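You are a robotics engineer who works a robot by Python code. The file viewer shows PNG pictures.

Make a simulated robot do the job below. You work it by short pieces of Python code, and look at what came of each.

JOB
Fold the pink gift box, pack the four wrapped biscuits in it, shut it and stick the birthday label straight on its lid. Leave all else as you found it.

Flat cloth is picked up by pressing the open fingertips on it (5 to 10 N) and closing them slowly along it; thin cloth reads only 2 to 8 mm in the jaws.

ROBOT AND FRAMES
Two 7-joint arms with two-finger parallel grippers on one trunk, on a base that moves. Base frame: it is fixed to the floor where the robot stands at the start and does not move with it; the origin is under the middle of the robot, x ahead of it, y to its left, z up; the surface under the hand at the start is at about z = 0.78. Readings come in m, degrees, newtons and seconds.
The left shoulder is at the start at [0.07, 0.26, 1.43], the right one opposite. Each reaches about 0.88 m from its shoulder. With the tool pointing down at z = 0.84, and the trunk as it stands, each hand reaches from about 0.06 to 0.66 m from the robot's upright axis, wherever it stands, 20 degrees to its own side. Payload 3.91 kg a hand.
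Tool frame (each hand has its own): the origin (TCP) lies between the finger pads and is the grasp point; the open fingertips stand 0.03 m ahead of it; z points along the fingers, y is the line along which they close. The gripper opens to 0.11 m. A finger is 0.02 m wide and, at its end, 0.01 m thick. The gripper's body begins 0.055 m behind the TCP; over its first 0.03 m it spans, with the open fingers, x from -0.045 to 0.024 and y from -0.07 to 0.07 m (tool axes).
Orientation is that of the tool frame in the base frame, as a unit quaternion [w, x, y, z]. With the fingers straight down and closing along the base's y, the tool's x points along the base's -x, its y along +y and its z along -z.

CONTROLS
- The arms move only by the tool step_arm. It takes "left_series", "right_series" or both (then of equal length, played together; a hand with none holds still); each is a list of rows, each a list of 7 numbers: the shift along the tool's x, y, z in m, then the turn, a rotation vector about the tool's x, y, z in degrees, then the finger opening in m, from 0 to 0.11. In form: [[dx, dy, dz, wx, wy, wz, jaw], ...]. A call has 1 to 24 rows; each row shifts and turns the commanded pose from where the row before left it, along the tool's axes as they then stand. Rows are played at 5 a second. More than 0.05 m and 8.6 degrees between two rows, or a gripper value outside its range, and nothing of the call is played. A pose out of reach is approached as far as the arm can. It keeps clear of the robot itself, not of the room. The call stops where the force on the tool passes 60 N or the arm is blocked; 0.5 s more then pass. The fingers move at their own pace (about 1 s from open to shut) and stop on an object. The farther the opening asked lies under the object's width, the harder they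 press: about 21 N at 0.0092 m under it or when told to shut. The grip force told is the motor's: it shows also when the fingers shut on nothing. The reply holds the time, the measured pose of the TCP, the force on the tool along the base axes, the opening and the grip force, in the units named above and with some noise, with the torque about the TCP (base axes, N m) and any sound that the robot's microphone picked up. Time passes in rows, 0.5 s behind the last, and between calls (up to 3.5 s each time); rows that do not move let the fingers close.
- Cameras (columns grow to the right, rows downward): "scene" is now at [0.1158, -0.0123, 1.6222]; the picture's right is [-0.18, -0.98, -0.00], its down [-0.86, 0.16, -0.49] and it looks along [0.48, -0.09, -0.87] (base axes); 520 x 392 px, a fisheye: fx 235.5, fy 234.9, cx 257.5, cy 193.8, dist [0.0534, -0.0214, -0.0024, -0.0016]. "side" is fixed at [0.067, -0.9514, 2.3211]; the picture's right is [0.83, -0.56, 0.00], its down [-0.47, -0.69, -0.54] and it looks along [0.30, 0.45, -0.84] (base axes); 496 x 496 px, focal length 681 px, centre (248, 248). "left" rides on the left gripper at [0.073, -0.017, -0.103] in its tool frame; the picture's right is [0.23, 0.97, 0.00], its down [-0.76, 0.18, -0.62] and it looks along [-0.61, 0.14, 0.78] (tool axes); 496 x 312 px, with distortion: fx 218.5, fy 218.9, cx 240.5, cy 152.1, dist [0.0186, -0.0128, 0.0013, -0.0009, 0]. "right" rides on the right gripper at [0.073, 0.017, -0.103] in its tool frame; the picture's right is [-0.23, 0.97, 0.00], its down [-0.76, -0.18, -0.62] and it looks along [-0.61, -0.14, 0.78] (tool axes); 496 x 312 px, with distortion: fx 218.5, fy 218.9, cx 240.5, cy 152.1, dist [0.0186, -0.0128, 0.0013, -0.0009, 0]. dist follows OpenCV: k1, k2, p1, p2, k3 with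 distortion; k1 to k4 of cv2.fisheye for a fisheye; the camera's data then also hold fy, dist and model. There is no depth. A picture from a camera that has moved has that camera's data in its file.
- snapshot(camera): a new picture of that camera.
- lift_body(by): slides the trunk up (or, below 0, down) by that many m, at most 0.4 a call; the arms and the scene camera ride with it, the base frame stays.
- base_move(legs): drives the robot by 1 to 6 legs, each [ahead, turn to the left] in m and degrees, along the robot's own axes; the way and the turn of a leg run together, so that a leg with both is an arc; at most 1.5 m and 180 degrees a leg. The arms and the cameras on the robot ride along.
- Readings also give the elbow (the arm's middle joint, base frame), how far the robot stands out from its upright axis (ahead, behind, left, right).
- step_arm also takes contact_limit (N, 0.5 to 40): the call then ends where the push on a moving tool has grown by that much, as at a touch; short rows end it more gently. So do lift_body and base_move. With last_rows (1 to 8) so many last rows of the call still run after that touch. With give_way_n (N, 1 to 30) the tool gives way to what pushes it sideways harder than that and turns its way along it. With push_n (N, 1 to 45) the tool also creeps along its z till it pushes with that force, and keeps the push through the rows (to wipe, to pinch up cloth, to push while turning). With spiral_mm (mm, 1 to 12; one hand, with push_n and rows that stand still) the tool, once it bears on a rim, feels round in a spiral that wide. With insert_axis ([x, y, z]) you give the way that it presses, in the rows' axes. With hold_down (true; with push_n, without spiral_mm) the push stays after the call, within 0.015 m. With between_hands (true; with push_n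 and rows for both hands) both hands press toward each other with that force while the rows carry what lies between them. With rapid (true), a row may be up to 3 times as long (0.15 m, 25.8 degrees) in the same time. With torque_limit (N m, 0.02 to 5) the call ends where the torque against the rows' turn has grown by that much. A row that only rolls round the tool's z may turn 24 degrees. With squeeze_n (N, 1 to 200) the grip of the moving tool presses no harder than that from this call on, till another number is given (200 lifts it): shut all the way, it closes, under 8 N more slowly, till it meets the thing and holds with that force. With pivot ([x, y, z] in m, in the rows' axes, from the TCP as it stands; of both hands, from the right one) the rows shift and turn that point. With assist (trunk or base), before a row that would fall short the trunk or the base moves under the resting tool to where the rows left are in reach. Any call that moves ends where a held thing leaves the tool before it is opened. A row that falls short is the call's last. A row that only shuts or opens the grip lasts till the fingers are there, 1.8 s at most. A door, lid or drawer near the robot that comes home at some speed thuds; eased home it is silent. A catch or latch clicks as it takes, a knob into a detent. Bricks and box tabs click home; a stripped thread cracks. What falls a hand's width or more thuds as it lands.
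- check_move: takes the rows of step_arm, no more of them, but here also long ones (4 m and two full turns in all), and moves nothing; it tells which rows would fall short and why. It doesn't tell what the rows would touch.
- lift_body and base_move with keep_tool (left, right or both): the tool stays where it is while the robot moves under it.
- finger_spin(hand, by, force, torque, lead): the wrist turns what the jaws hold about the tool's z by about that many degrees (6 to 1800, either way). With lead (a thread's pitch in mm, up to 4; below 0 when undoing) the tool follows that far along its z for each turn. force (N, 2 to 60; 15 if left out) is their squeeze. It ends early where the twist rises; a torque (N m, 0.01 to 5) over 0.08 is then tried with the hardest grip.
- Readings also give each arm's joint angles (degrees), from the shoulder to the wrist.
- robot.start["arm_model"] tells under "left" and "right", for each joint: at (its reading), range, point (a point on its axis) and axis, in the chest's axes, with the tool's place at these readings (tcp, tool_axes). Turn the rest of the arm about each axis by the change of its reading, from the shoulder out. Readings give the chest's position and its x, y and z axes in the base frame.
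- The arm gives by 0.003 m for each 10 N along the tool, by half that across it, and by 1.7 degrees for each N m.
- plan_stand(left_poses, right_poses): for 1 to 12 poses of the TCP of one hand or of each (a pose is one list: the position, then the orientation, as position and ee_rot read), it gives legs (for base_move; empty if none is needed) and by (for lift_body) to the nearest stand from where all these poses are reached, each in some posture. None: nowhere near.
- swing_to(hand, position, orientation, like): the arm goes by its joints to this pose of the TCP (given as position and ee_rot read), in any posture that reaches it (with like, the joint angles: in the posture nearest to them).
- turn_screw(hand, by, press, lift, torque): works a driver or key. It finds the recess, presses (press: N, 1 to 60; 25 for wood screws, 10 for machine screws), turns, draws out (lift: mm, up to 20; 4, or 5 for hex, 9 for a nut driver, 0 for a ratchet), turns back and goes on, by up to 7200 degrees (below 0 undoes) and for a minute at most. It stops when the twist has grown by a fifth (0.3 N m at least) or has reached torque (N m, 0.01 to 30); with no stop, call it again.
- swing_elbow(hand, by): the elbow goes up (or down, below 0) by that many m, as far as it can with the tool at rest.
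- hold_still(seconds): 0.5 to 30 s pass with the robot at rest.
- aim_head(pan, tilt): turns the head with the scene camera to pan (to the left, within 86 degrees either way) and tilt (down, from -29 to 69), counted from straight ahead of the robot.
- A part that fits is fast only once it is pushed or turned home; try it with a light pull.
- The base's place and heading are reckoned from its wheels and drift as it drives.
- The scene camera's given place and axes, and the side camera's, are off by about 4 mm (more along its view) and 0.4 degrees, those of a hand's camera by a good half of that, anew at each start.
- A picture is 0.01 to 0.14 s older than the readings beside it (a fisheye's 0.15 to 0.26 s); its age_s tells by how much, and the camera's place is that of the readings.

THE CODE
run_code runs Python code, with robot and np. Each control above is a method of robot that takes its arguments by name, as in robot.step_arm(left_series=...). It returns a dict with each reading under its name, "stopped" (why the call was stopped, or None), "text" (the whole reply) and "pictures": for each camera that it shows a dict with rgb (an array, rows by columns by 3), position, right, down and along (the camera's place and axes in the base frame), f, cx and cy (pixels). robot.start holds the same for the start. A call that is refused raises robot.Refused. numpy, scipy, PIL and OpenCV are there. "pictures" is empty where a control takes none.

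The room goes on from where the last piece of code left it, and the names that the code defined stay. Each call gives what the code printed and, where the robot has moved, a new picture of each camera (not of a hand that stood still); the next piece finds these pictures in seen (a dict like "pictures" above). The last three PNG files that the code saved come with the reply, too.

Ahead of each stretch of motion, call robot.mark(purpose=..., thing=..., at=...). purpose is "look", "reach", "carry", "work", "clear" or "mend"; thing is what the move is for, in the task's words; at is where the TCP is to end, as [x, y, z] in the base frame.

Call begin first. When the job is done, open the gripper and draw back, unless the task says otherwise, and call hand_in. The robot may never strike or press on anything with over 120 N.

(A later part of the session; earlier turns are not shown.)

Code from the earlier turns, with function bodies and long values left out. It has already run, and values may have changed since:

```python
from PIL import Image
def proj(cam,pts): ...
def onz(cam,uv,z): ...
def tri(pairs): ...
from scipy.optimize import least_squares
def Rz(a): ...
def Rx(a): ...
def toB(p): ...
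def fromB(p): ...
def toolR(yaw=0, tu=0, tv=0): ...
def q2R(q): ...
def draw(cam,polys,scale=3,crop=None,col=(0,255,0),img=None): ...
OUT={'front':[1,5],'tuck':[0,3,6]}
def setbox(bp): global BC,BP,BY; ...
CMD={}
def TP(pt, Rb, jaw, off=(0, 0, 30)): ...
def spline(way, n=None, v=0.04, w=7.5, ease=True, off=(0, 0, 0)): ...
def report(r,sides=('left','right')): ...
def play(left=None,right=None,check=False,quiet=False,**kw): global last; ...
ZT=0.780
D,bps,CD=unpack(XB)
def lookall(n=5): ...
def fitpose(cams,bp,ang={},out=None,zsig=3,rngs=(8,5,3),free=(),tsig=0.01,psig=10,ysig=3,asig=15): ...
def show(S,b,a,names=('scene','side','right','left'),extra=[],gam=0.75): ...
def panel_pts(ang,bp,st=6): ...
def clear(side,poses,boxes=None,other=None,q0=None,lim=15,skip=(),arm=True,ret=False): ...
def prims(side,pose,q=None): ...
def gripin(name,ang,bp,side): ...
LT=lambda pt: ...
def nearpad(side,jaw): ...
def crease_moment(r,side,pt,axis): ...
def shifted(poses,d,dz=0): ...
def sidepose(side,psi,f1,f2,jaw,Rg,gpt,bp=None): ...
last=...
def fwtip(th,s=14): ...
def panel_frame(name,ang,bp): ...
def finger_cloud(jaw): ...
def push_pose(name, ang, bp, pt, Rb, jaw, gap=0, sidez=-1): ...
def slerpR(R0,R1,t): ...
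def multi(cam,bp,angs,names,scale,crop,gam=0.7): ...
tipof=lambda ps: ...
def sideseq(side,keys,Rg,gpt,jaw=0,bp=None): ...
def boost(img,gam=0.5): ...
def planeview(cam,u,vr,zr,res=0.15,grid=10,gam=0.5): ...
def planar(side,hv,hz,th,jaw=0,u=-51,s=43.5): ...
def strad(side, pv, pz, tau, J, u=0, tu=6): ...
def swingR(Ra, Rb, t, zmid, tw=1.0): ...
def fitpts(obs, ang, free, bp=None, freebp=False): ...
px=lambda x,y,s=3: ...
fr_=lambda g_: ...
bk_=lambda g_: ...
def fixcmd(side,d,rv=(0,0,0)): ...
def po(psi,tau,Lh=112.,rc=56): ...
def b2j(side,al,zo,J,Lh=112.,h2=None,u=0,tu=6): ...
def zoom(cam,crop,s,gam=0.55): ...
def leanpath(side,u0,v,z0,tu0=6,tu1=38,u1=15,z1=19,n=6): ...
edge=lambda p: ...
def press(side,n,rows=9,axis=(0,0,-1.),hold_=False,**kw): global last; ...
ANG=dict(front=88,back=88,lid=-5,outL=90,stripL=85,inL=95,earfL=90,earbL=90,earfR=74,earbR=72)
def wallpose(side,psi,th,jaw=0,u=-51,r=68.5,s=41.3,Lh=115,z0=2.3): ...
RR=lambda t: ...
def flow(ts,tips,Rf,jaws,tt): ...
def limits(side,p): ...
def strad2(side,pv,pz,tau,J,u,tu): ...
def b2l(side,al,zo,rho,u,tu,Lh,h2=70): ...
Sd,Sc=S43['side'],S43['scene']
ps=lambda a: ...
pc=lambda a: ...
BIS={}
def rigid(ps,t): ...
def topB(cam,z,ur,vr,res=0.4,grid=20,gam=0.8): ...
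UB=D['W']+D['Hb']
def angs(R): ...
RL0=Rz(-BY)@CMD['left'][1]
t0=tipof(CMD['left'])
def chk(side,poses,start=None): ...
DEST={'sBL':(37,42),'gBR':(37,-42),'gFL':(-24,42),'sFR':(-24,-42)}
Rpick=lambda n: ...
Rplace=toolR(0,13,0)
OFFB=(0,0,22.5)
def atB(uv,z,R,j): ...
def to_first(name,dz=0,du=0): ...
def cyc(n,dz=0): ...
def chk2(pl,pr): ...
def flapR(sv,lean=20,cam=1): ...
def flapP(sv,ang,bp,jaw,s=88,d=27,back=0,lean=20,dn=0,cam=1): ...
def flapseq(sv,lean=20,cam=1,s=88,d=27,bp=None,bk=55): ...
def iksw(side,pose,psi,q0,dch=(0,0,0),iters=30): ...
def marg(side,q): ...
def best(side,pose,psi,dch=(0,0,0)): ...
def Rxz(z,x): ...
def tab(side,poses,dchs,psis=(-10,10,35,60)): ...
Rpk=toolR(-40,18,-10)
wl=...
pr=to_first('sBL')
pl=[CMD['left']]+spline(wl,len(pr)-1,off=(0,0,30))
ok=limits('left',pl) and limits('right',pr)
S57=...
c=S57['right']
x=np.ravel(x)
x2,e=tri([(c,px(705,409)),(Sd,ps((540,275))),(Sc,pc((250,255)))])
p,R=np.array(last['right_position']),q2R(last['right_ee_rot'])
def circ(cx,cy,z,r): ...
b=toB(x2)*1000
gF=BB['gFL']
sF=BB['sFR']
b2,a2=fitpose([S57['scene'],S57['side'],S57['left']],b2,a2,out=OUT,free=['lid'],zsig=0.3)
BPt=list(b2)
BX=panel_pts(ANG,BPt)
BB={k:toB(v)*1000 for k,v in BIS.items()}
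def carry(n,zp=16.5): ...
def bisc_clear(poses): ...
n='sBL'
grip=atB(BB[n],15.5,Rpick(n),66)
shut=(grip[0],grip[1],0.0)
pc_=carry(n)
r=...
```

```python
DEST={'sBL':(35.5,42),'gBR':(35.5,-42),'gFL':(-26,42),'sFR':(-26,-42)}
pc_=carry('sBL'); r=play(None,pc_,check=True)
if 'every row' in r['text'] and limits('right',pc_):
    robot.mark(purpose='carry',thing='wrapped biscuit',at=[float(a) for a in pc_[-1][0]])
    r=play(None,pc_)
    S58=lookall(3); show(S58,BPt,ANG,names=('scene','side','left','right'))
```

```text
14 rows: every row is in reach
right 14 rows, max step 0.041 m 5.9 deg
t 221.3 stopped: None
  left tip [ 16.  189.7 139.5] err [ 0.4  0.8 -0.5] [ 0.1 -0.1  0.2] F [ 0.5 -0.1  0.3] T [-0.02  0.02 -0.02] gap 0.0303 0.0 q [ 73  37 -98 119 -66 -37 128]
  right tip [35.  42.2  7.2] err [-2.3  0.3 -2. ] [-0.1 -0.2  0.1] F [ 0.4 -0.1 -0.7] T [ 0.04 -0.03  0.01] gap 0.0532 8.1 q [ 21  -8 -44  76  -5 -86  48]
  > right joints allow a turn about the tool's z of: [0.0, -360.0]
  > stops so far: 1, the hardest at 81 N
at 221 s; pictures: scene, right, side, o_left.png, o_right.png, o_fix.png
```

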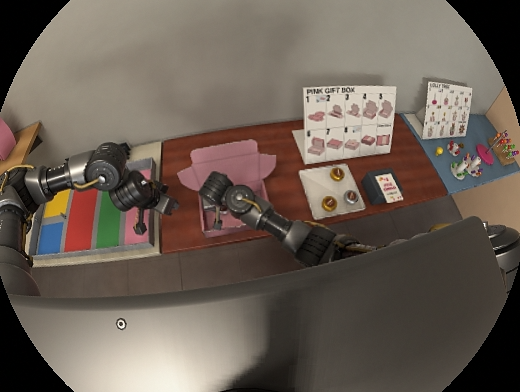

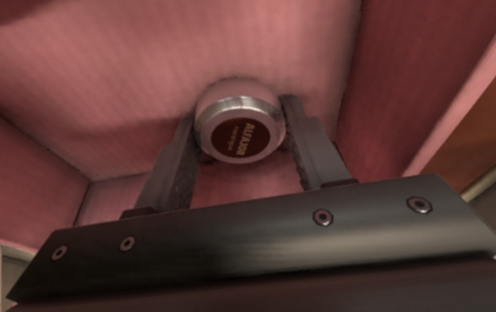

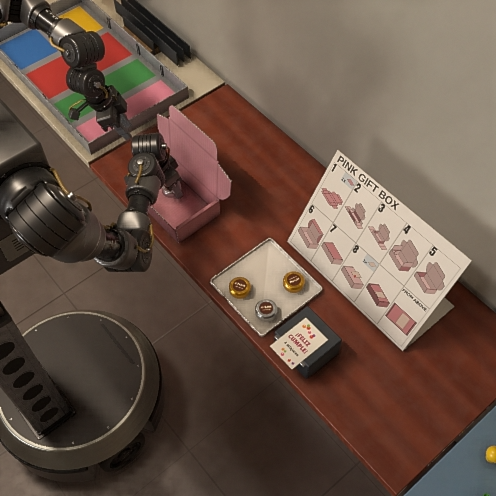

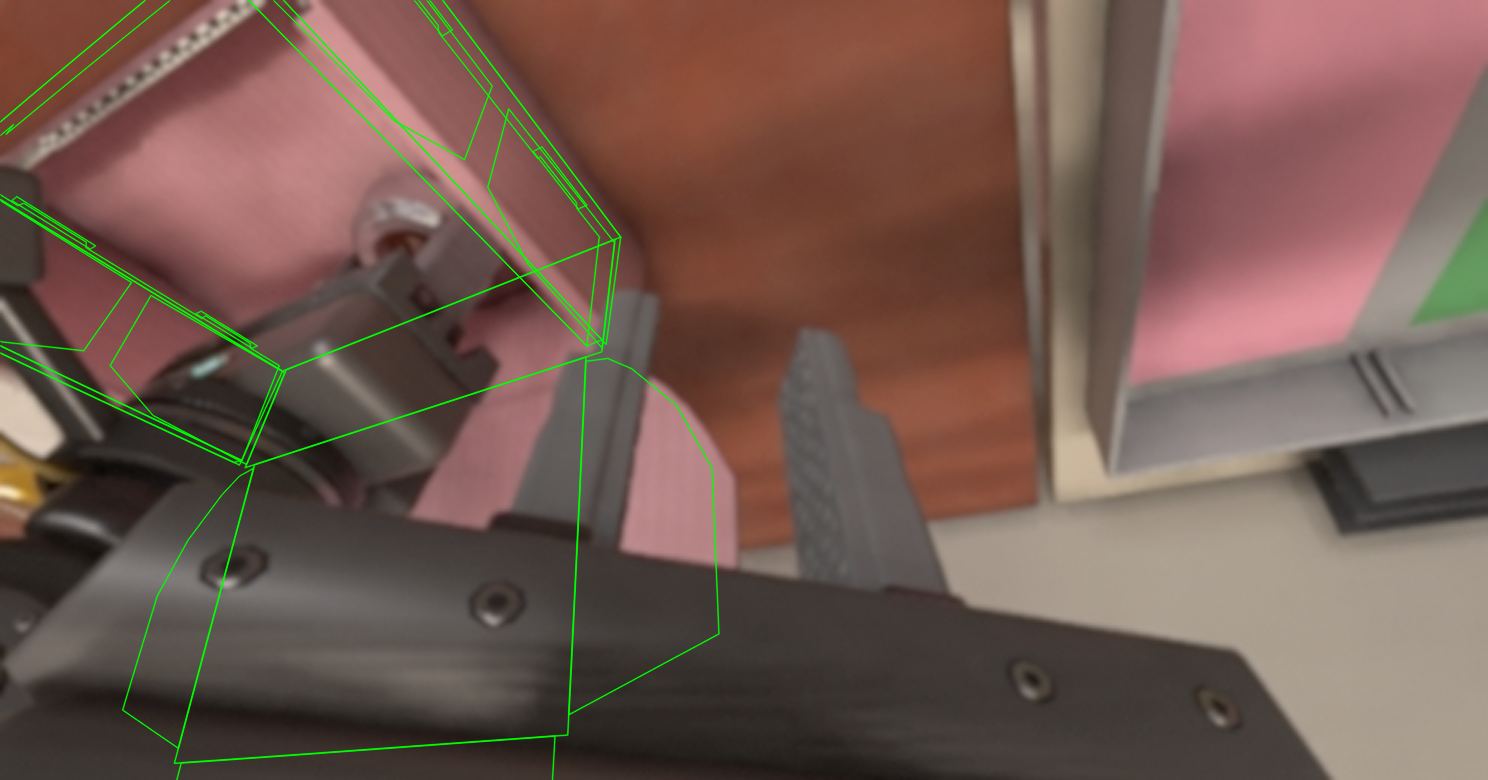

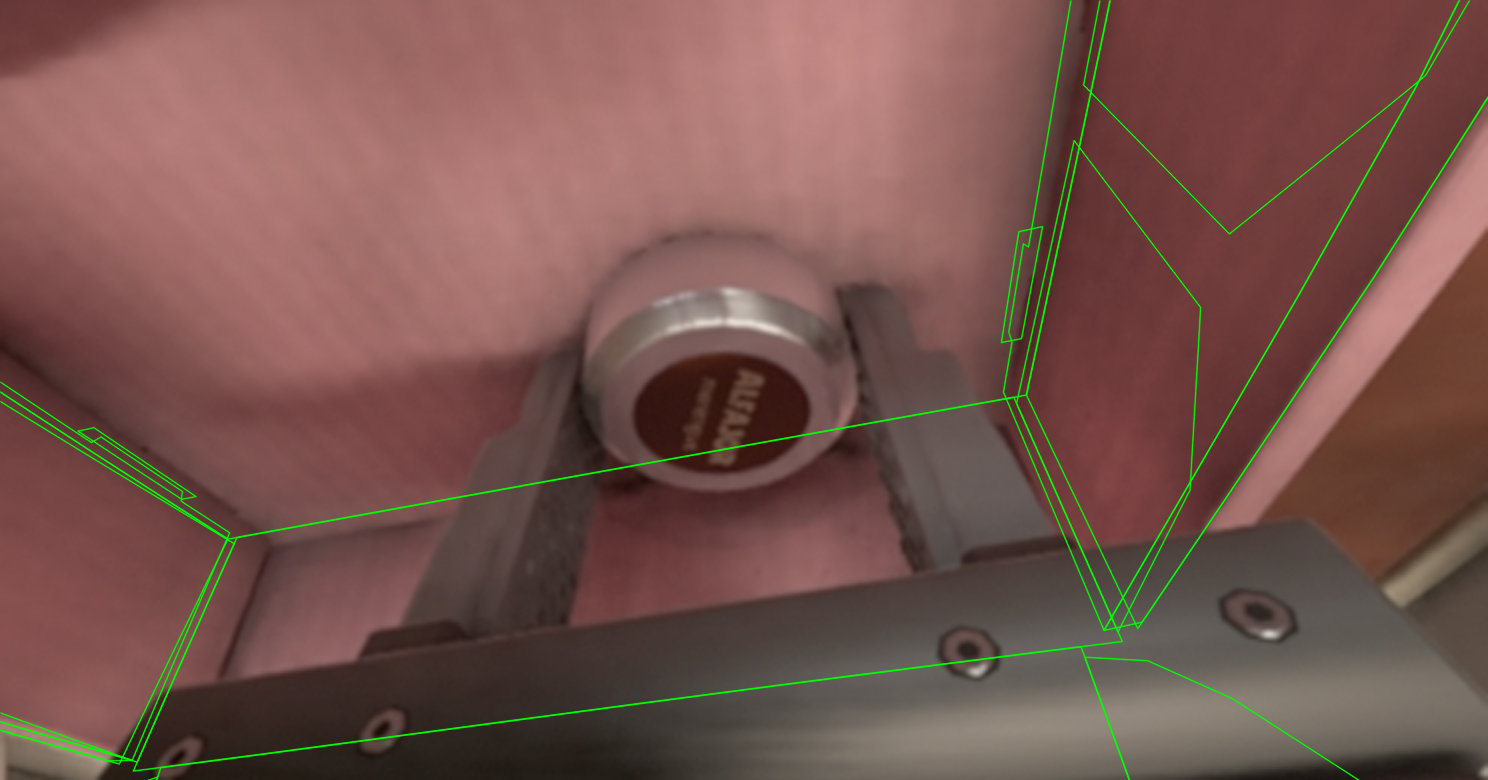

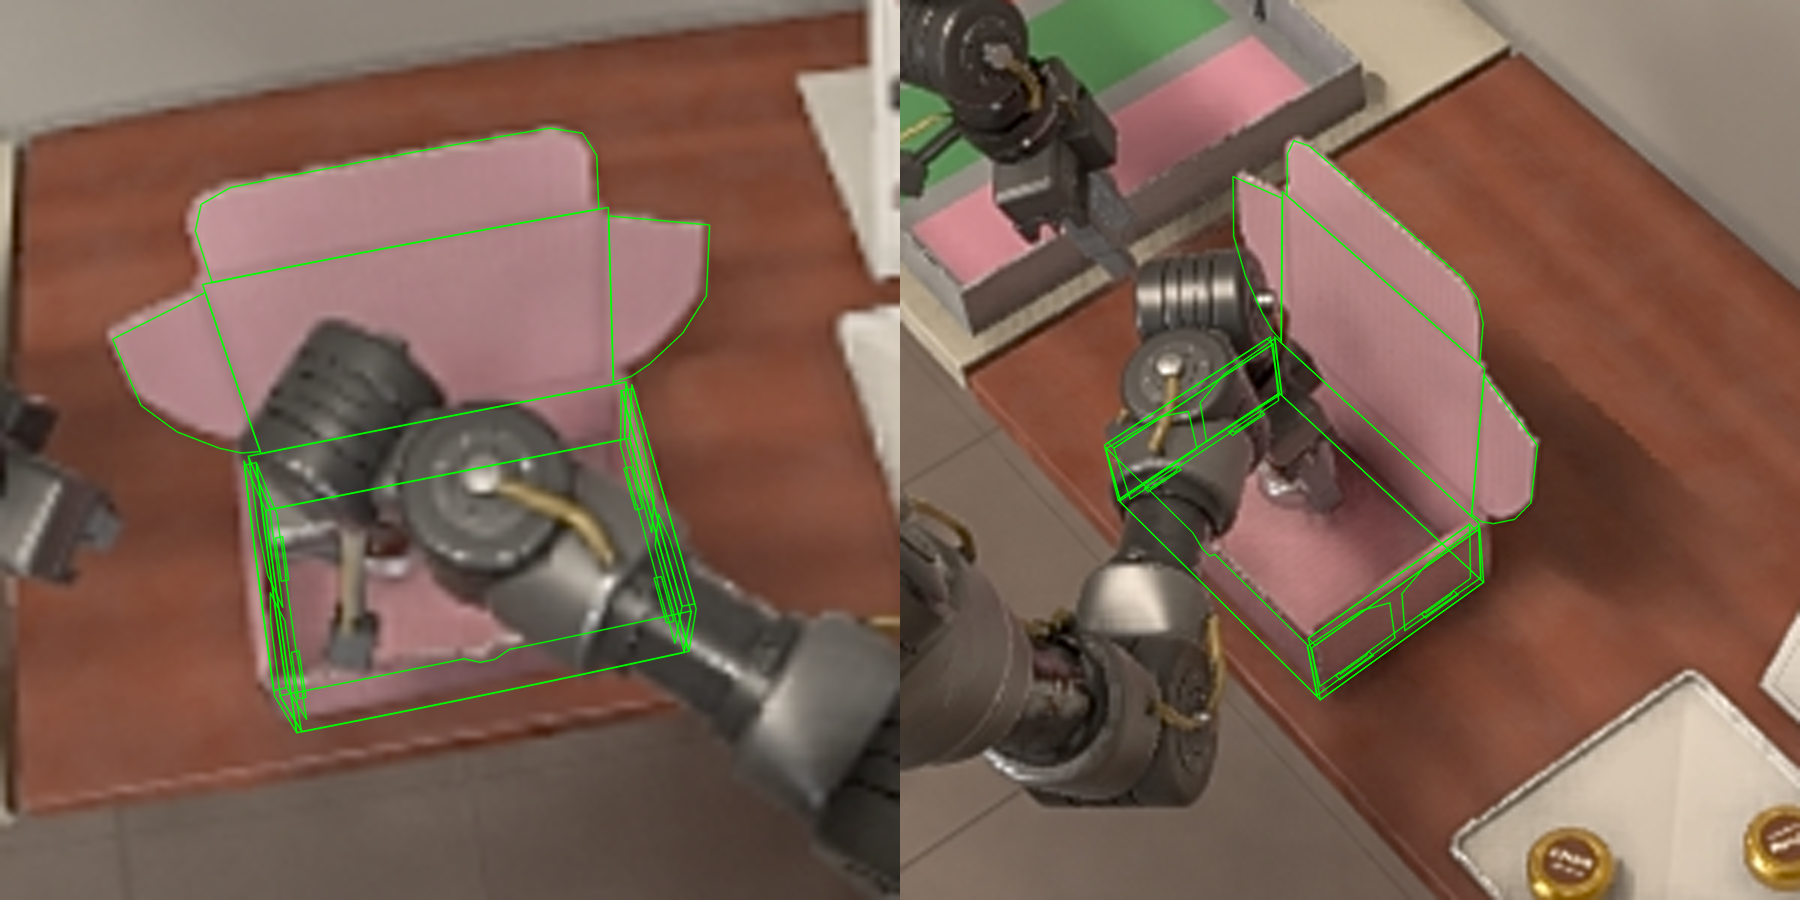

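```python
Image.fromarray(zoom(S57['scene'],(170,130,290,245),9,0.8)).save('a1.png')
Image.fromarray(zoom(S57['side'],(115,95,245,250),7,0.8)).save('a2.png')
Image.fromarray(zoom(S57['left'],(0,0,280,210),5,0.7)).save('a3.png')
```

```text
at 221 s; pictures: a1.png, a2.png, a3.png
```

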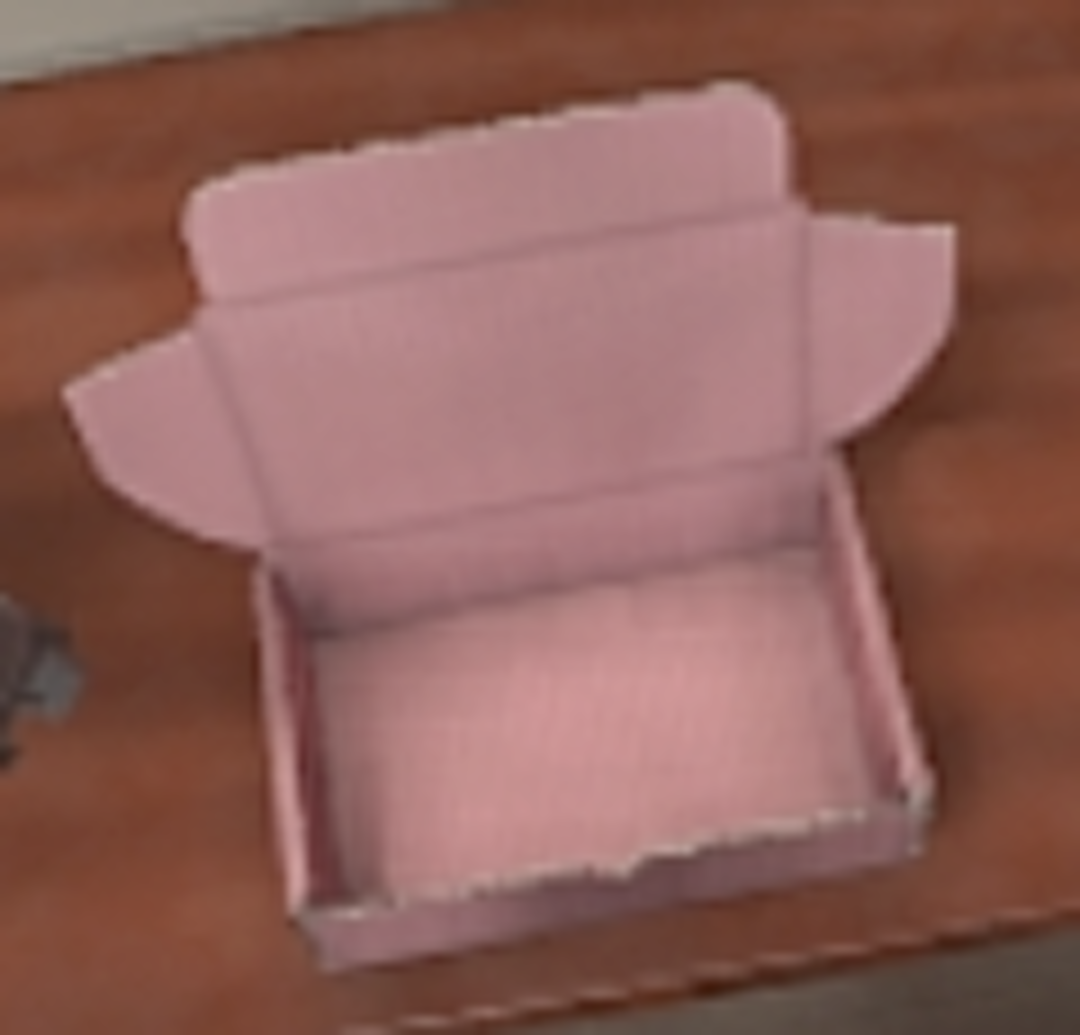

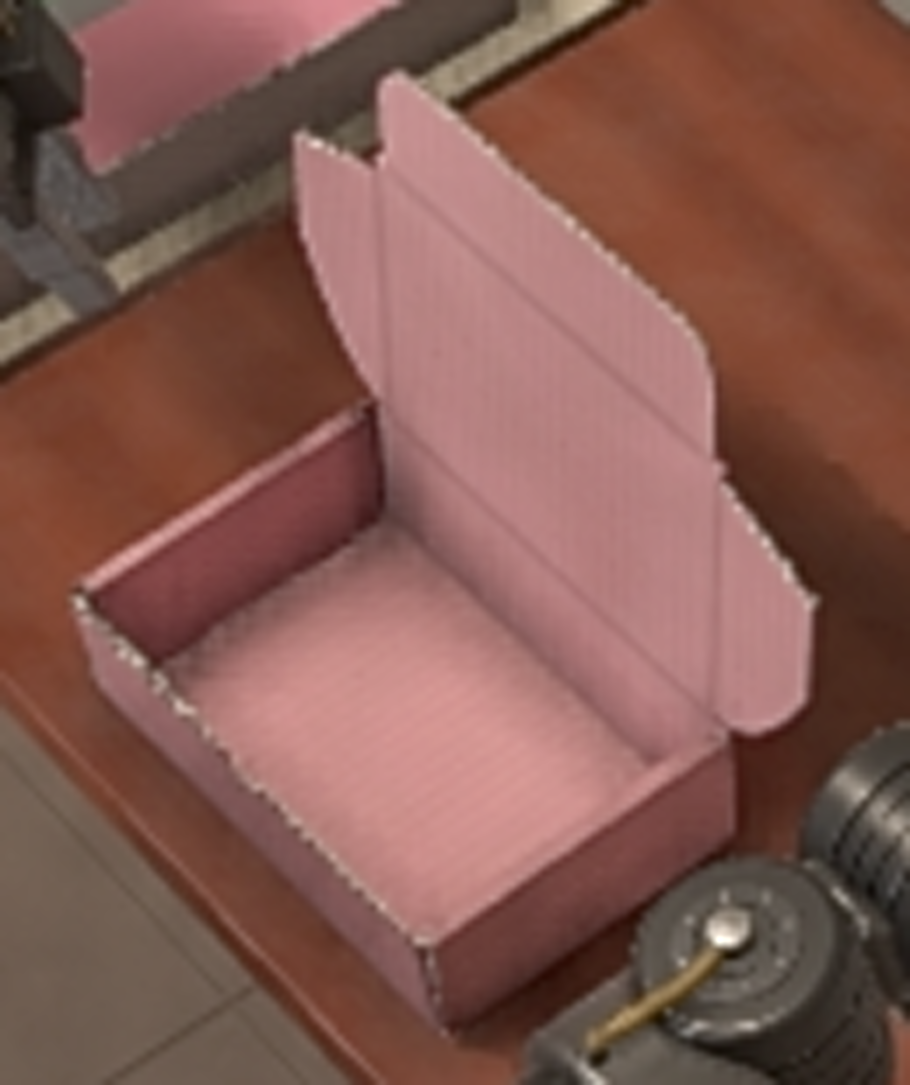

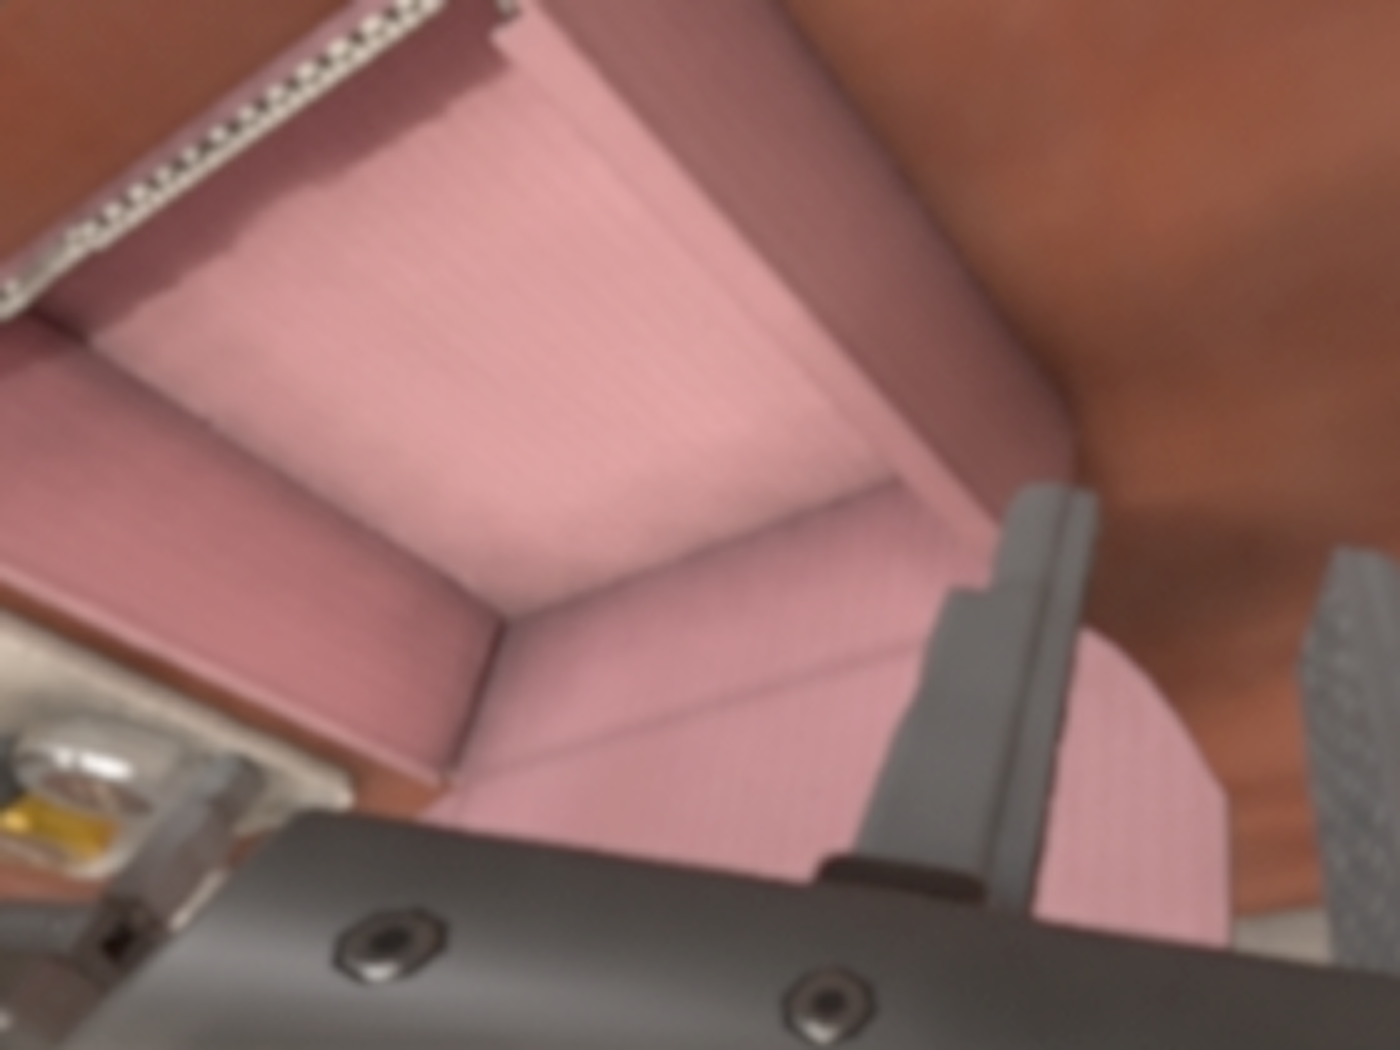

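```python
def fitbox(obs,bp,ang,free=('lid',),verbose=True):
    # obs: (cam, panel or None, point mm, pixel); None = box-frame point with z over the table
    def mk(x): return [bp[0]+x[0]/1000,bp[1]+x[1]/1000,0.7815,bp[3]+x[2],0,0],{**ang,**{k:ang.get(k,0)+x[3+i] for i,k in enumerate(free)}}
    def res(x):
        b,a=mk(x); r=[]
        for cam,n,pt,uv in obs:
            if n is None: p=Rz(b[3])@np.array(pt,float)/1000+[b[0],b[1],ZT]
            else:
                Rp,o,_=panel_frame(n,a,b); p=Rp@np.array(list(pt)+[0]*(3-len(pt)),float)/1000+o
            r+=list((np.ravel(proj(cam,p))-uv)*(0.5 if cam.get('model')=='radial' else 1))
        return np.array(r)
    o=least_squares(res,np.zeros(3+len(free)),loss='soft_l1',f_scale=0.6); b,a=mk(o.x)
    if verbose: print(np.round(b[:4],4),{k:round(float(a[k]),1) for k in free},'res',np.round(o.fun.reshape(-1,2),1).tolist())
    return b,a
UL=UB+D['Dl']
A=S57['scene'];f=lambda x,y:px(x,y,9)+[170,130]
o1=[(A,None,(70.5,104.5,3),f(313,638)),(A,None,(70.5,-104.5,3),f(820,545)),(A,None,(-73.5,112,0),f(327,972)),(A,None,(-73.5,-112,0),f(920,850)),(A,None,(-72,112,63),f(298,915)),(A,None,(-72,-112,63),f(925,793)),
    (A,'lid',(UB,102.5,1.5),f(275,548)),(A,'lid',(UB,-102.5,1.5),f(808,455)),(A,'lid',(UL,102.5,1.5),f(203,312)),(A,'lid',(UL,-102.5,1.5),f(803,205)),(A,'dustL',(D['d1'],D['Df']),f(63,393)),(A,'dustR',(D['d1'],-D['Df']),f(955,226))]
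A=S57['side'];f=lambda x,y:px(x,y,7)+[115,95]
o2=[(A,None,(70.5,104.5,3),f(388,520)),(A,None,(-72,112,63),f(80,598)),(A,None,(-72,-112,63),f(427,943)),(A,None,(-73,-113,0),f(452,1035)),(A,None,(72,-114.5,0),f(737,832)),
    (A,'lid',(UB,102.5,1.5),f(390,418)),(A,'lid',(UB,-102.5,1.5),f(712,712)),(A,'lid',(UL,102.5,1.5),f(380,163)),(A,'lid',(UL,-102.5,1.5),f(719,468)),(A,'dustL',(D['d1'],D['Df']),f(299,130)),(A,'dustR',(D['d1'],-D['Df']),f(818,600))]
A=S57['left'];f=lambda x,y:px(x,y,5)
o3=[(A,None,(70.5,-104.5,3),f(505,622)),(A,None,(-70.5,-104.5,3),f(90,343)),(A,None,(72,114.5,0),f(1072,420)),(A,'dustL',(195,D['Df']),f(1226,795)),(S58['right'],None,(70.5,-104.5,3),px(270,545))]
for o in (o1,o2,o3,o1+o2+o3): b,a=fitbox(o,BPt,ANG)
show(S58,b,a,names=('left','right'))
```

```text
[0.5326 0.1167 0.7815 7.355 ] {'lid': -3.7} res [[-0.4, -0.3], [-0.6, -0.5], [0.8, 0.2], [-0.4, 1.1], [0.1, -0.4], [-0.0, -0.3], [0.9, 0.8], [0.3, 0.2], [-0.8, 0.3], [0.3, -0.1], [-0.2, -0.4], [0.2, 0.0]]
[0.5333 0.1155 0.7815 7.5844] {'lid': -4.0} res [[0.7, -0.9], [-0.1, -0.9], [0.9, -0.0], [-0.6, 0.5], [0.2, 0.7], [-0.9, -0.3], [-0.0, 1.1], [-0.7, -0.6], [0.7, 0.2], [-0.6, -0.1], [0.3, 0.0]]
[0.5344 0.1172 0.7815 7.0403] {'lid': -4.5} res [[0.5, 0.4], [-10.5, -5.0], [-0.0, -0.0], [-0.6, 0.8], [1.0, 0.7]]
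[0.5335 0.1163 0.7815 7.4194] {'lid': -3.7} res [[-0.3, -0.5], [-0.5, -0.8], [1.0, -0.1], [-0.3, 0.8], [0.3, -0.6], [0.1, -0.6], [0.9, 0.6], [0.3, -0.0], [-0.7, 0.0], [0.4, -0.4], [-0.1, -0.6], [0.2, -0.2], [0.7, -1.1], [-0.1, -1.2], [0.7, -0.3], [-0.8, 0.3], [0.0, 0.6], [-0.9, -0.5], [-0.2, 1.0], [-0.9, -0.7], [0.3, 0.2], [-0.7, -0.3], [-0.1, 0.0], [0.3, 0.3], [-10.9, -4.9], [-0.5, -0.5], [-1.3, 0.2], [0.7, 0.6]]
at 221 s; pictures: o_left.png, o_right.png
```

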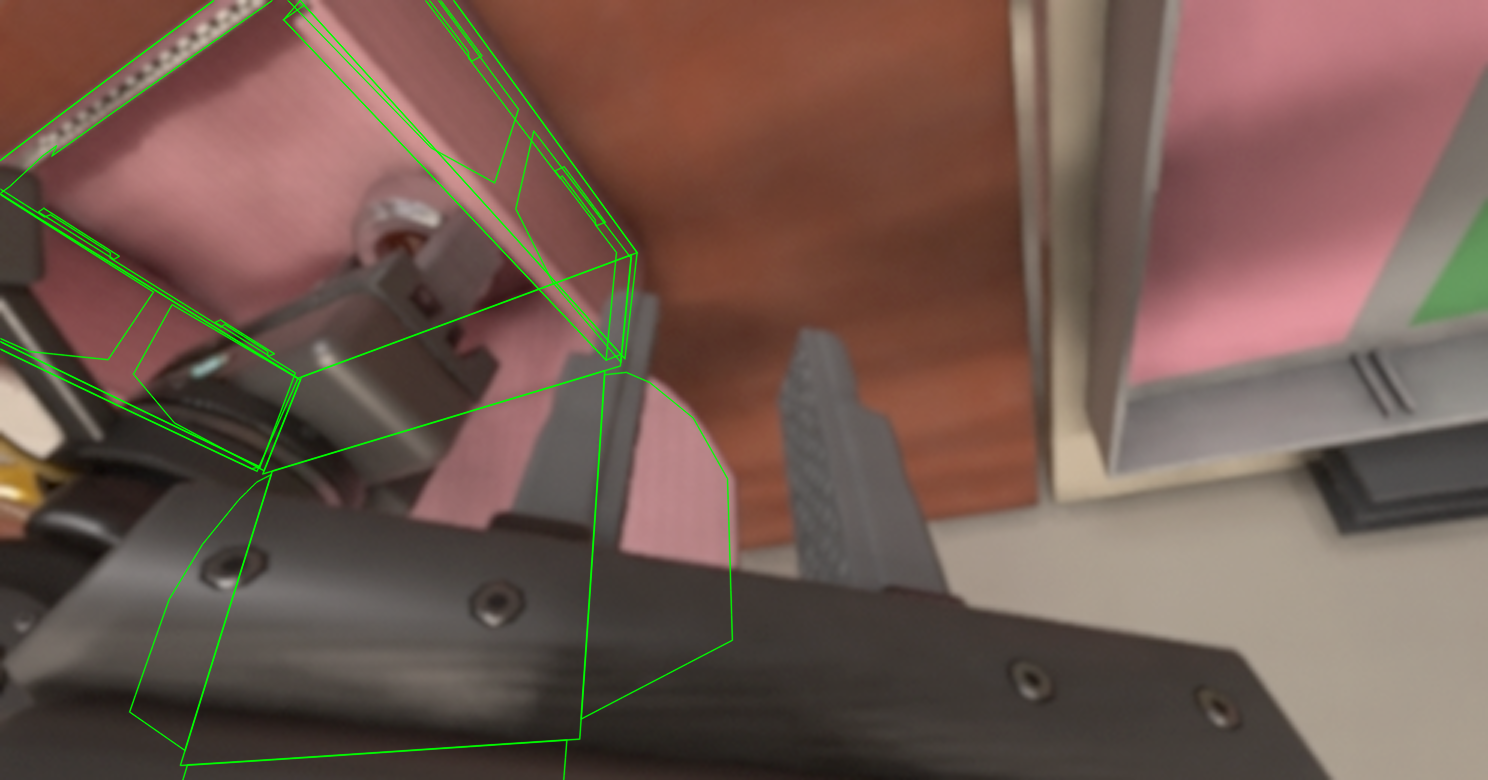

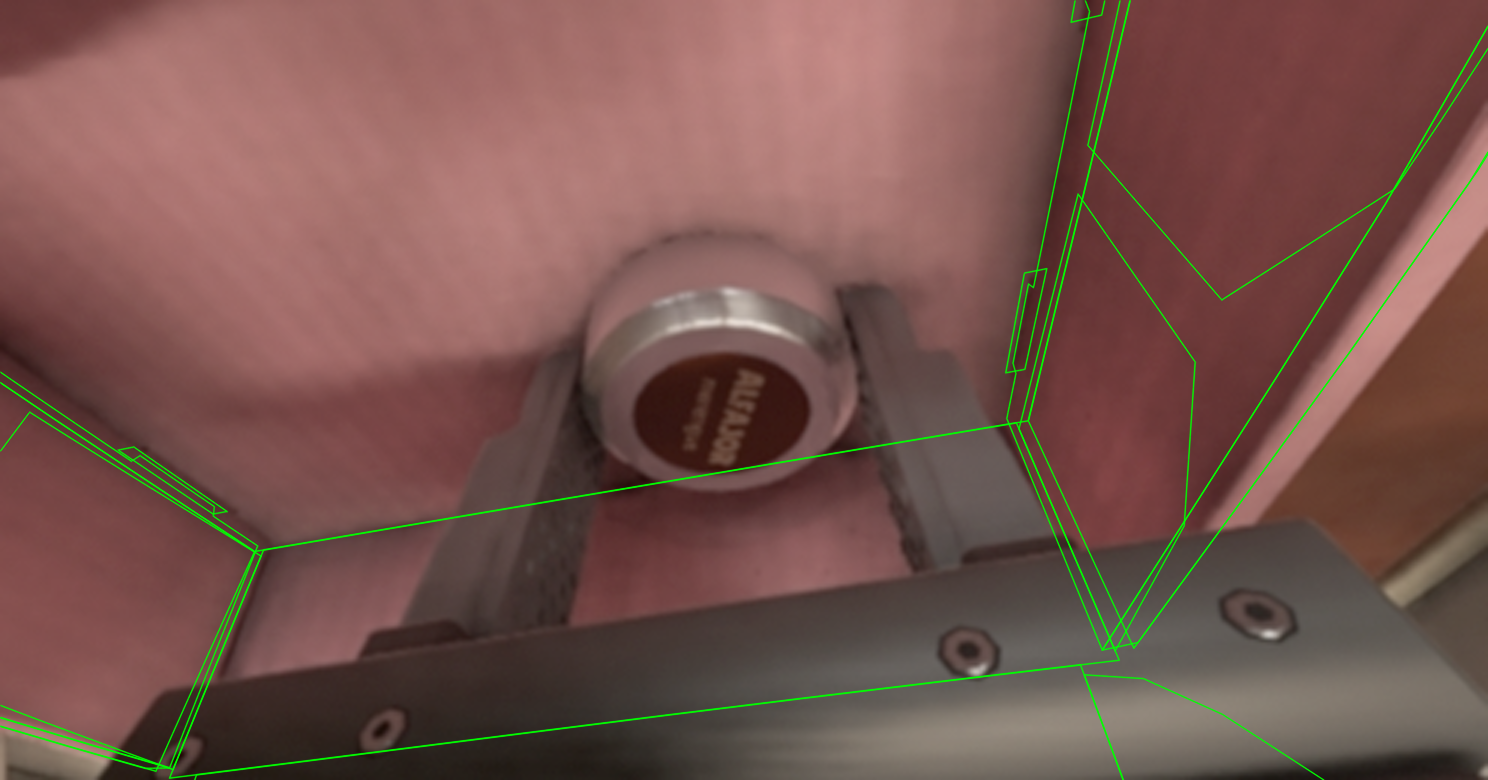

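```python
BPt=list(b);ANG['lid']=a['lid'];setbox(BPt);BX=panel_pts(ANG,BPt);BB={k:toB(v)*1000 for k,v in BIS.items()}
fixcmd('right',(-1.0,0,-0.8))
report(last); DEST={'sBL':(37,42),'gBR':(37,-42),'gFL':(-24,42),'sFR':(-24,-42)}
cur=toB(CMD['right'][0]+CMD['right'][1]@np.array(OFFB)/1000)*1000; print(cur)
def fetch(d,n,z0=14.5):
    b=BB[n];Rb=Rpick(n); ub=min(d[0],22)
    w=[atB(d,z0,Rplace,70),atB((d[0]-2,d[1]),45,Rplace,70)]
    if d[1]>0: w+=[atB((ub,-25),84,Rplace,70)]
    else: w+=[atB((ub,-62),84,Rplace,70)]
    w+=[atB((min(8,ub+10),-170),92,slerpR(Rplace,Rb,0.3),72),atB((0.7*b[0]+0.3*5,b[1]+45),72,slerpR(Rplace,Rb,0.85),74),atB(b,42,Rb,74),atB(b,15.8,Rb,74)]
    return spline(w,v=0.034,off=OFFB)
d=DEST['sBL']; p1=[atB((0.5*(cur[0]+d[0]),0.5*(cur[1]+d[1])),cur[2],Rplace,0),atB(d,cur[2]-0.3,Rplace,0),atB(d,14.5,Rplace,0)]
p2=[atB(d,14.5,Rplace,70)]; p3=fetch(d,'gBR')
ok=limits('right',p1+p2+p3); clear('right',p3,BX,lim=15,skip=('tray','bisc','table','base'))
r=play(None,p1+p2+p3,check=True)
if ok and 'every row' in r['text']:
    robot.mark(purpose='carry',thing='wrapped biscuit',at=[float(a) for a in p1[-1][0]])
    r=play(None,p1+p2)
    robot.mark(purpose='reach',thing='wrapped biscuit',at=[float(a) for a in p3[-1][0]])
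    r=play(None,p3)
    S59=lookall(3); show(S59,BPt,ANG,names=('scene','side'))
    Image.fromarray(zoom(S59['right'],(0,0,496,260),3,0.8)).save('o_right.png')
```

```text
t 221.3 stopped: None
  left tip [  4.7 187.1 139.5] err [ 0.4  0.8 -0.5] [ 0.1 -0.1  0.2] F [ 0.5 -0.1  0.3] T [-0.02  0.02 -0.02] gap 0.0303 0.0 q [ 73  37 -98 119 -66 -37 128]
  right tip [25.3 39.8  7.2] err [-1.3  0.2 -1.2] [-0.1 -0.2  0.1] F [ 0.4 -0.1 -0.7] T [ 0.04 -0.02  0.01] gap 0.0532 8.1 q [ 21  -8 -44  76  -5 -86  48]
  > right joints allow a turn about the tool's z of: [0.0, -360.0]
  > stops so far: 1, the hardest at 81 N
[24.83059399 39.55872239 15.7       ]
right 21 rows, max step 0.039 m 2.8 deg
right 17 rows; near: F+/inL 11@0, F+/stripL 12@0, f-/stripR 14@4, f-/inR 15@4
   q end [ 18   6  13  79   9 -85   3] min margin 11 max err 0.0000
21 rows: every row is in reach
t 222.6 stopped: None
  left tip [  4.8 187.2 139.4] err [ 0.4  0.9 -0.6] [ 0.1 -0.1  0.2] F [-0.2  0.7  0.4] T [-0.02 -0.02  0.  ] gap 0.0303 0.1 q [ 73  37 -98 119 -66 -37 128]
  right tip [38.  40.5  5.9] err [-0.7 -1.4 -1.3] [-0.2 -0.1  0.3] F [ 0.2  0.5 -0.5] T [-0.01 -0.03 -0.02] gap 0.0704 0.1 q [ 24  -8 -43  72 -11 -85  53]
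  > right joints allow a turn about the tool's z of: [0.0, -350.0]
  > stops so far: 1, the hardest at 81 N
t 228.3 stopped: None
  left tip [  5.1 187.  139.3] err [ 0.8  0.7 -0.7] [ 0.1 -0.1  0.2] F [0.5 0.4 0.3] T [ 0.01 -0.    0.03] gap 0.0303 0.0 q [ 73  37 -98 119 -66 -37 128]
  right tip [  71.5 -412.8   10.8] err [-1.1 -0.3  2.3] [-0.  -0.2  0.2] F [-0.4 -0.  -0.1] T [ 0.02 -0.01  0.04] gap 0.0741 0.0 q [ 63  44 -98  75 -51 -22 142]
  > right joints allow a turn about the tool's z of: [310.0, -330.0]
  > stops so far: 1, the hardest at 81 N
at 228 s; pictures: scene, right, side, o_fix.png, o_right.png
```

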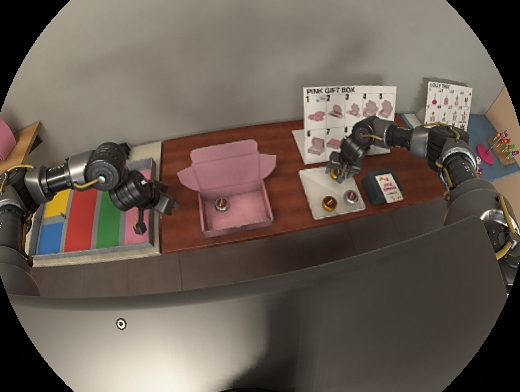

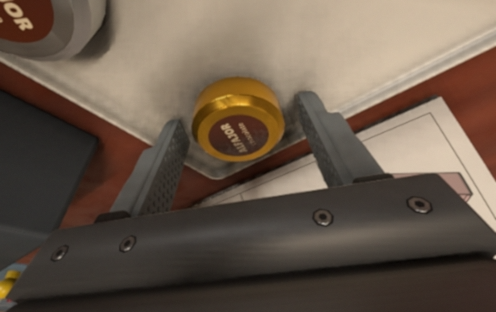

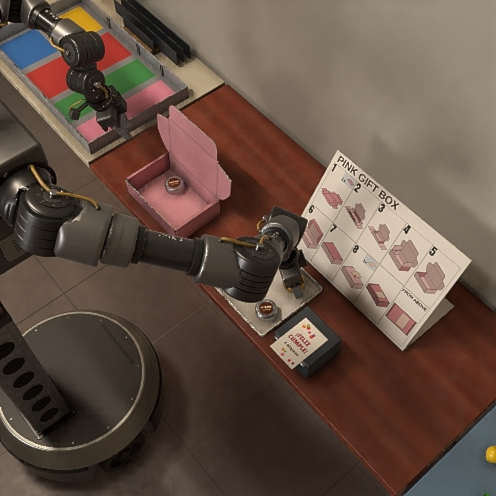

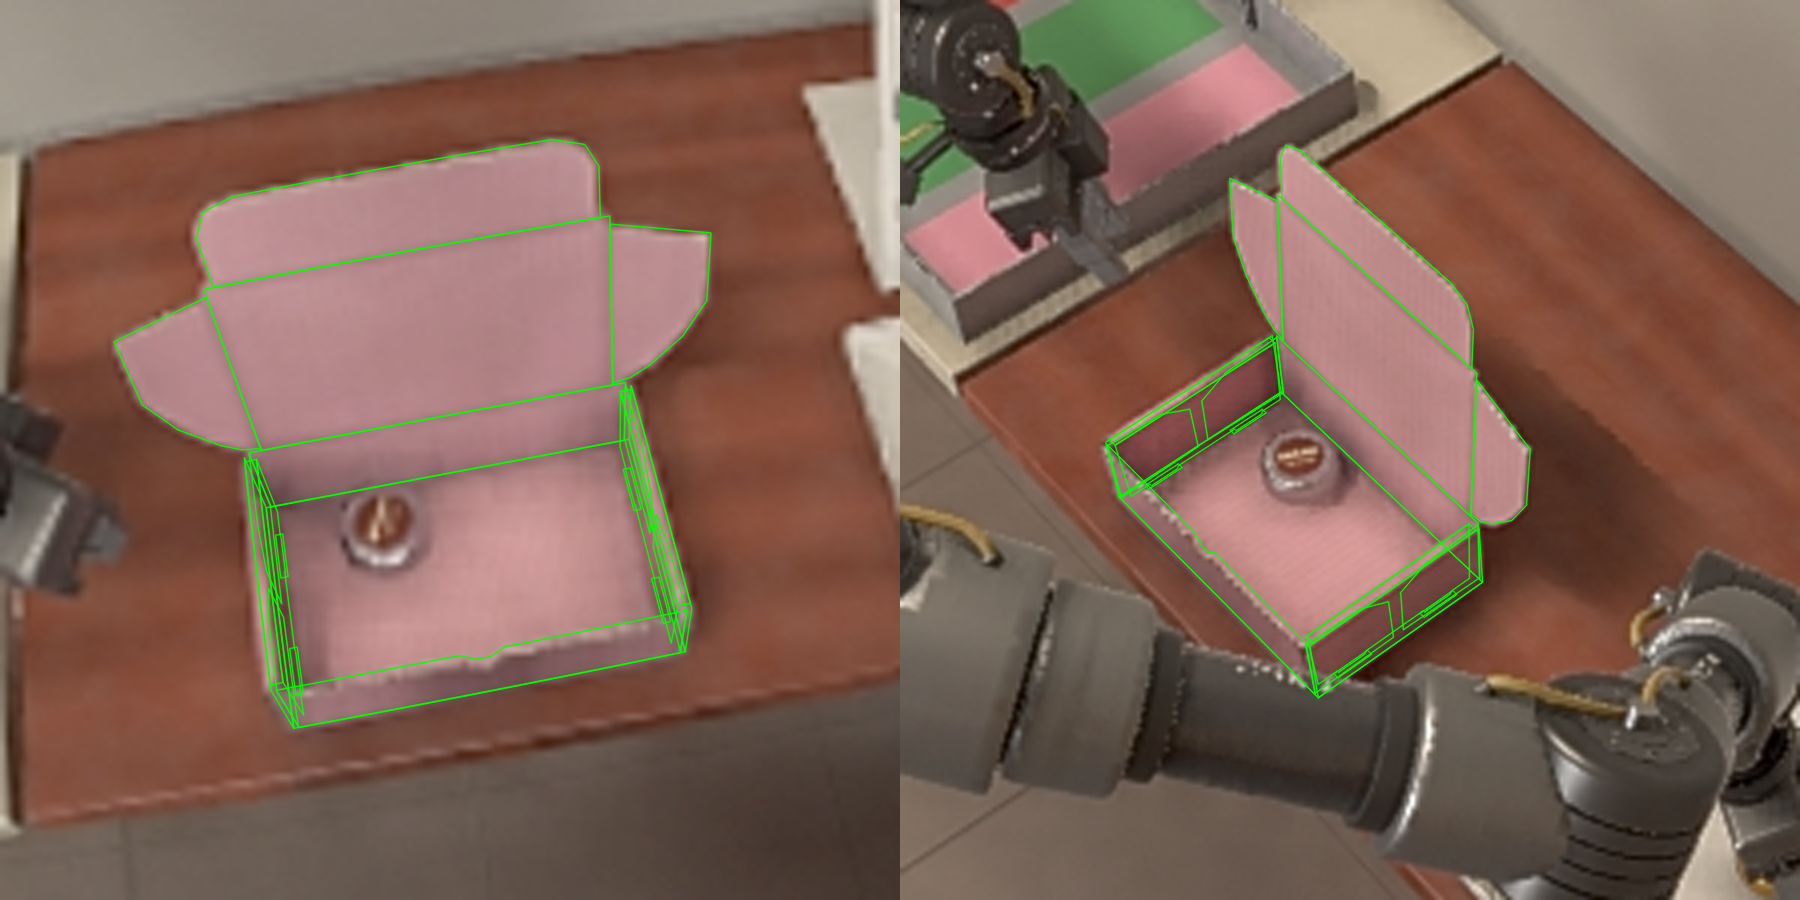

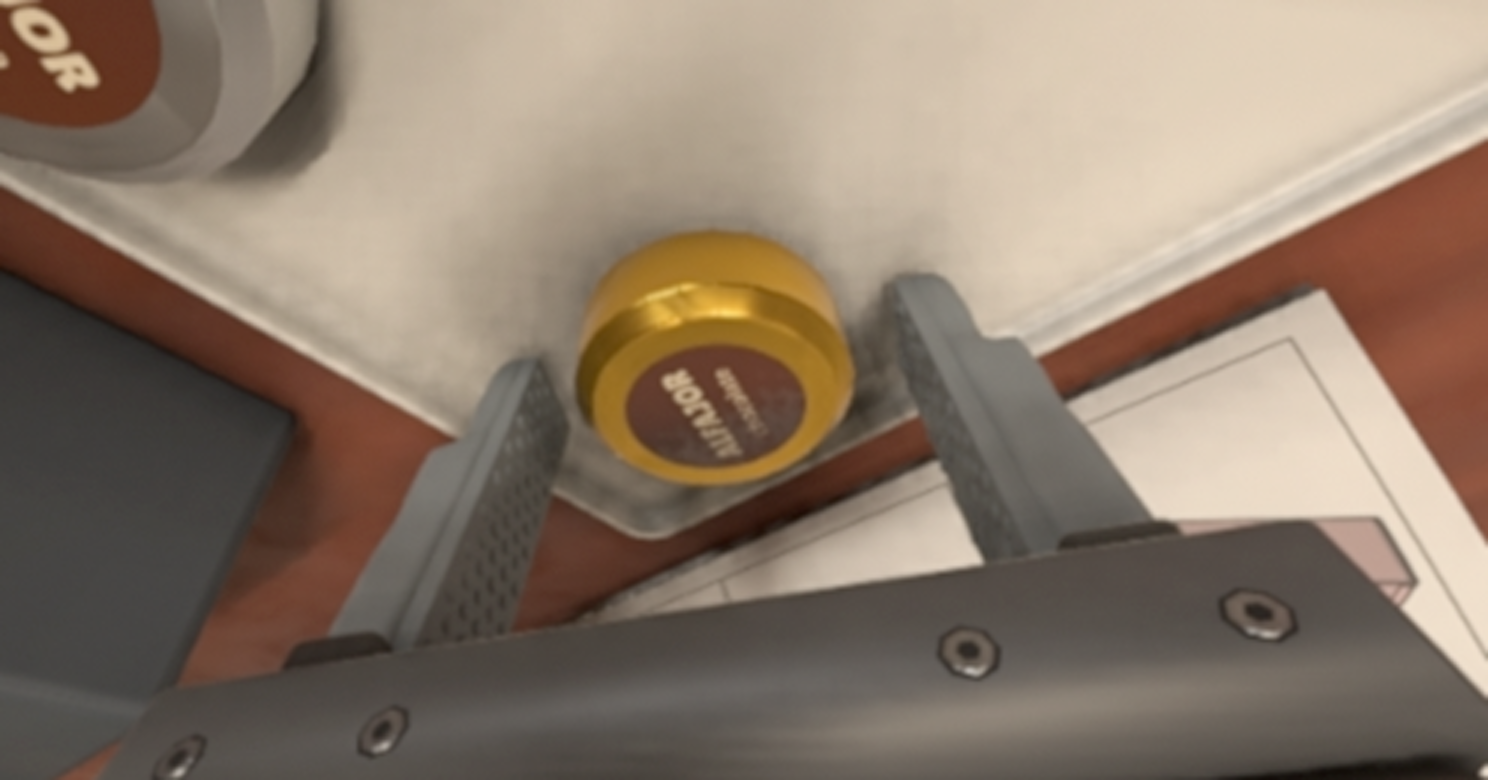

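```python
def pick_and_carry(n,zp):
    shut=(CMD['right'][0],CMD['right'][1],0.0); pc_=carry(n,zp)
    print('biscuit clearance',round(bisc_clear(pc_),1)); ok=limits('right',[shut]+pc_)
    clear('right',[(p,R,0.054) for p,R,j in pc_],BX,lim=18,skip=('tray','bisc','table','base'),arm=False)
    r=play(None,[shut]+pc_,check=True)
    if not(ok and 'every row' in r['text']): return False
    robot.mark(purpose='reach',thing='wrapped biscuit',at=[float(a) for a in shut[0]])
    r=play(None,[shut],squeeze_n=8)
    if not 0.049<r['right_finger_gap']<0.058: return False
    robot.mark(purpose='carry',thing='wrapped biscuit',at=[float(a) for a in pc_[-1][0]])
    r=play(None,pc_); return r['stopped'] is None
pick_and_carry('gBR',15.2)
S60=lookall(3); show(S60,BPt,ANG,names=('scene','side','right'))
```

```text
biscuit clearance 8.4
right 16 rows, max step 0.040 m 4.1 deg
right 15 rows; near: f-/inR 14@11, f-/stripR 14@11, body/lid 17@14, F-/inR 17@12, body/dustR 18@14
16 rows: every row is in reach
t 230.1 stopped: None
  left tip [  5.1 187.  139.4] err [ 0.8  0.7 -0.6] [ 0.1 -0.1  0.2] F [0.7 0.4 0.5] T [0.02 0.01 0.03] gap 0.0303 0.1 q [ 73  37 -98 119 -66 -37 128]
  right tip [  72.1 -411.7    8. ] err [-0.5  0.8 -0.5] [-0.  -0.1  0.2] F [-0.9  0.1 -0.2] T [-0.02 -0.01  0.02] gap 0.0538 7.3 q [ 63  44 -98  75 -51 -22 142]
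  > right joints allow a turn about the tool's z of: [310.0, -330.0]
  > stops so far: 1, the hardest at 81 N
t 233.4 stopped: None
  left tip [  5.  186.9 139.5] err [ 0.7  0.7 -0.5] [ 0.1 -0.1  0.2] F [0.  0.3 0.7] T [0.   0.01 0.04] gap 0.0303 0.2 q [ 73  37 -98 119 -66 -37 128]
  right tip [ 38.2 -41.    7.2] err [-0.5  1.  -0.7] [-0.1 -0.1  0.4] F [ 0.9 -0.1  1.1] T [-0.   -0.01 -0.01] gap 0.0538 7.7 q [  63    6 -101   75  -63  -35  153]
  > right joints allow a turn about the tool's z of: [170.0, -350.0]
  > stops so far: 1, the hardest at 81 N
at 233 s; pictures: scene, right, side, o_right.png, o_fix.png
```

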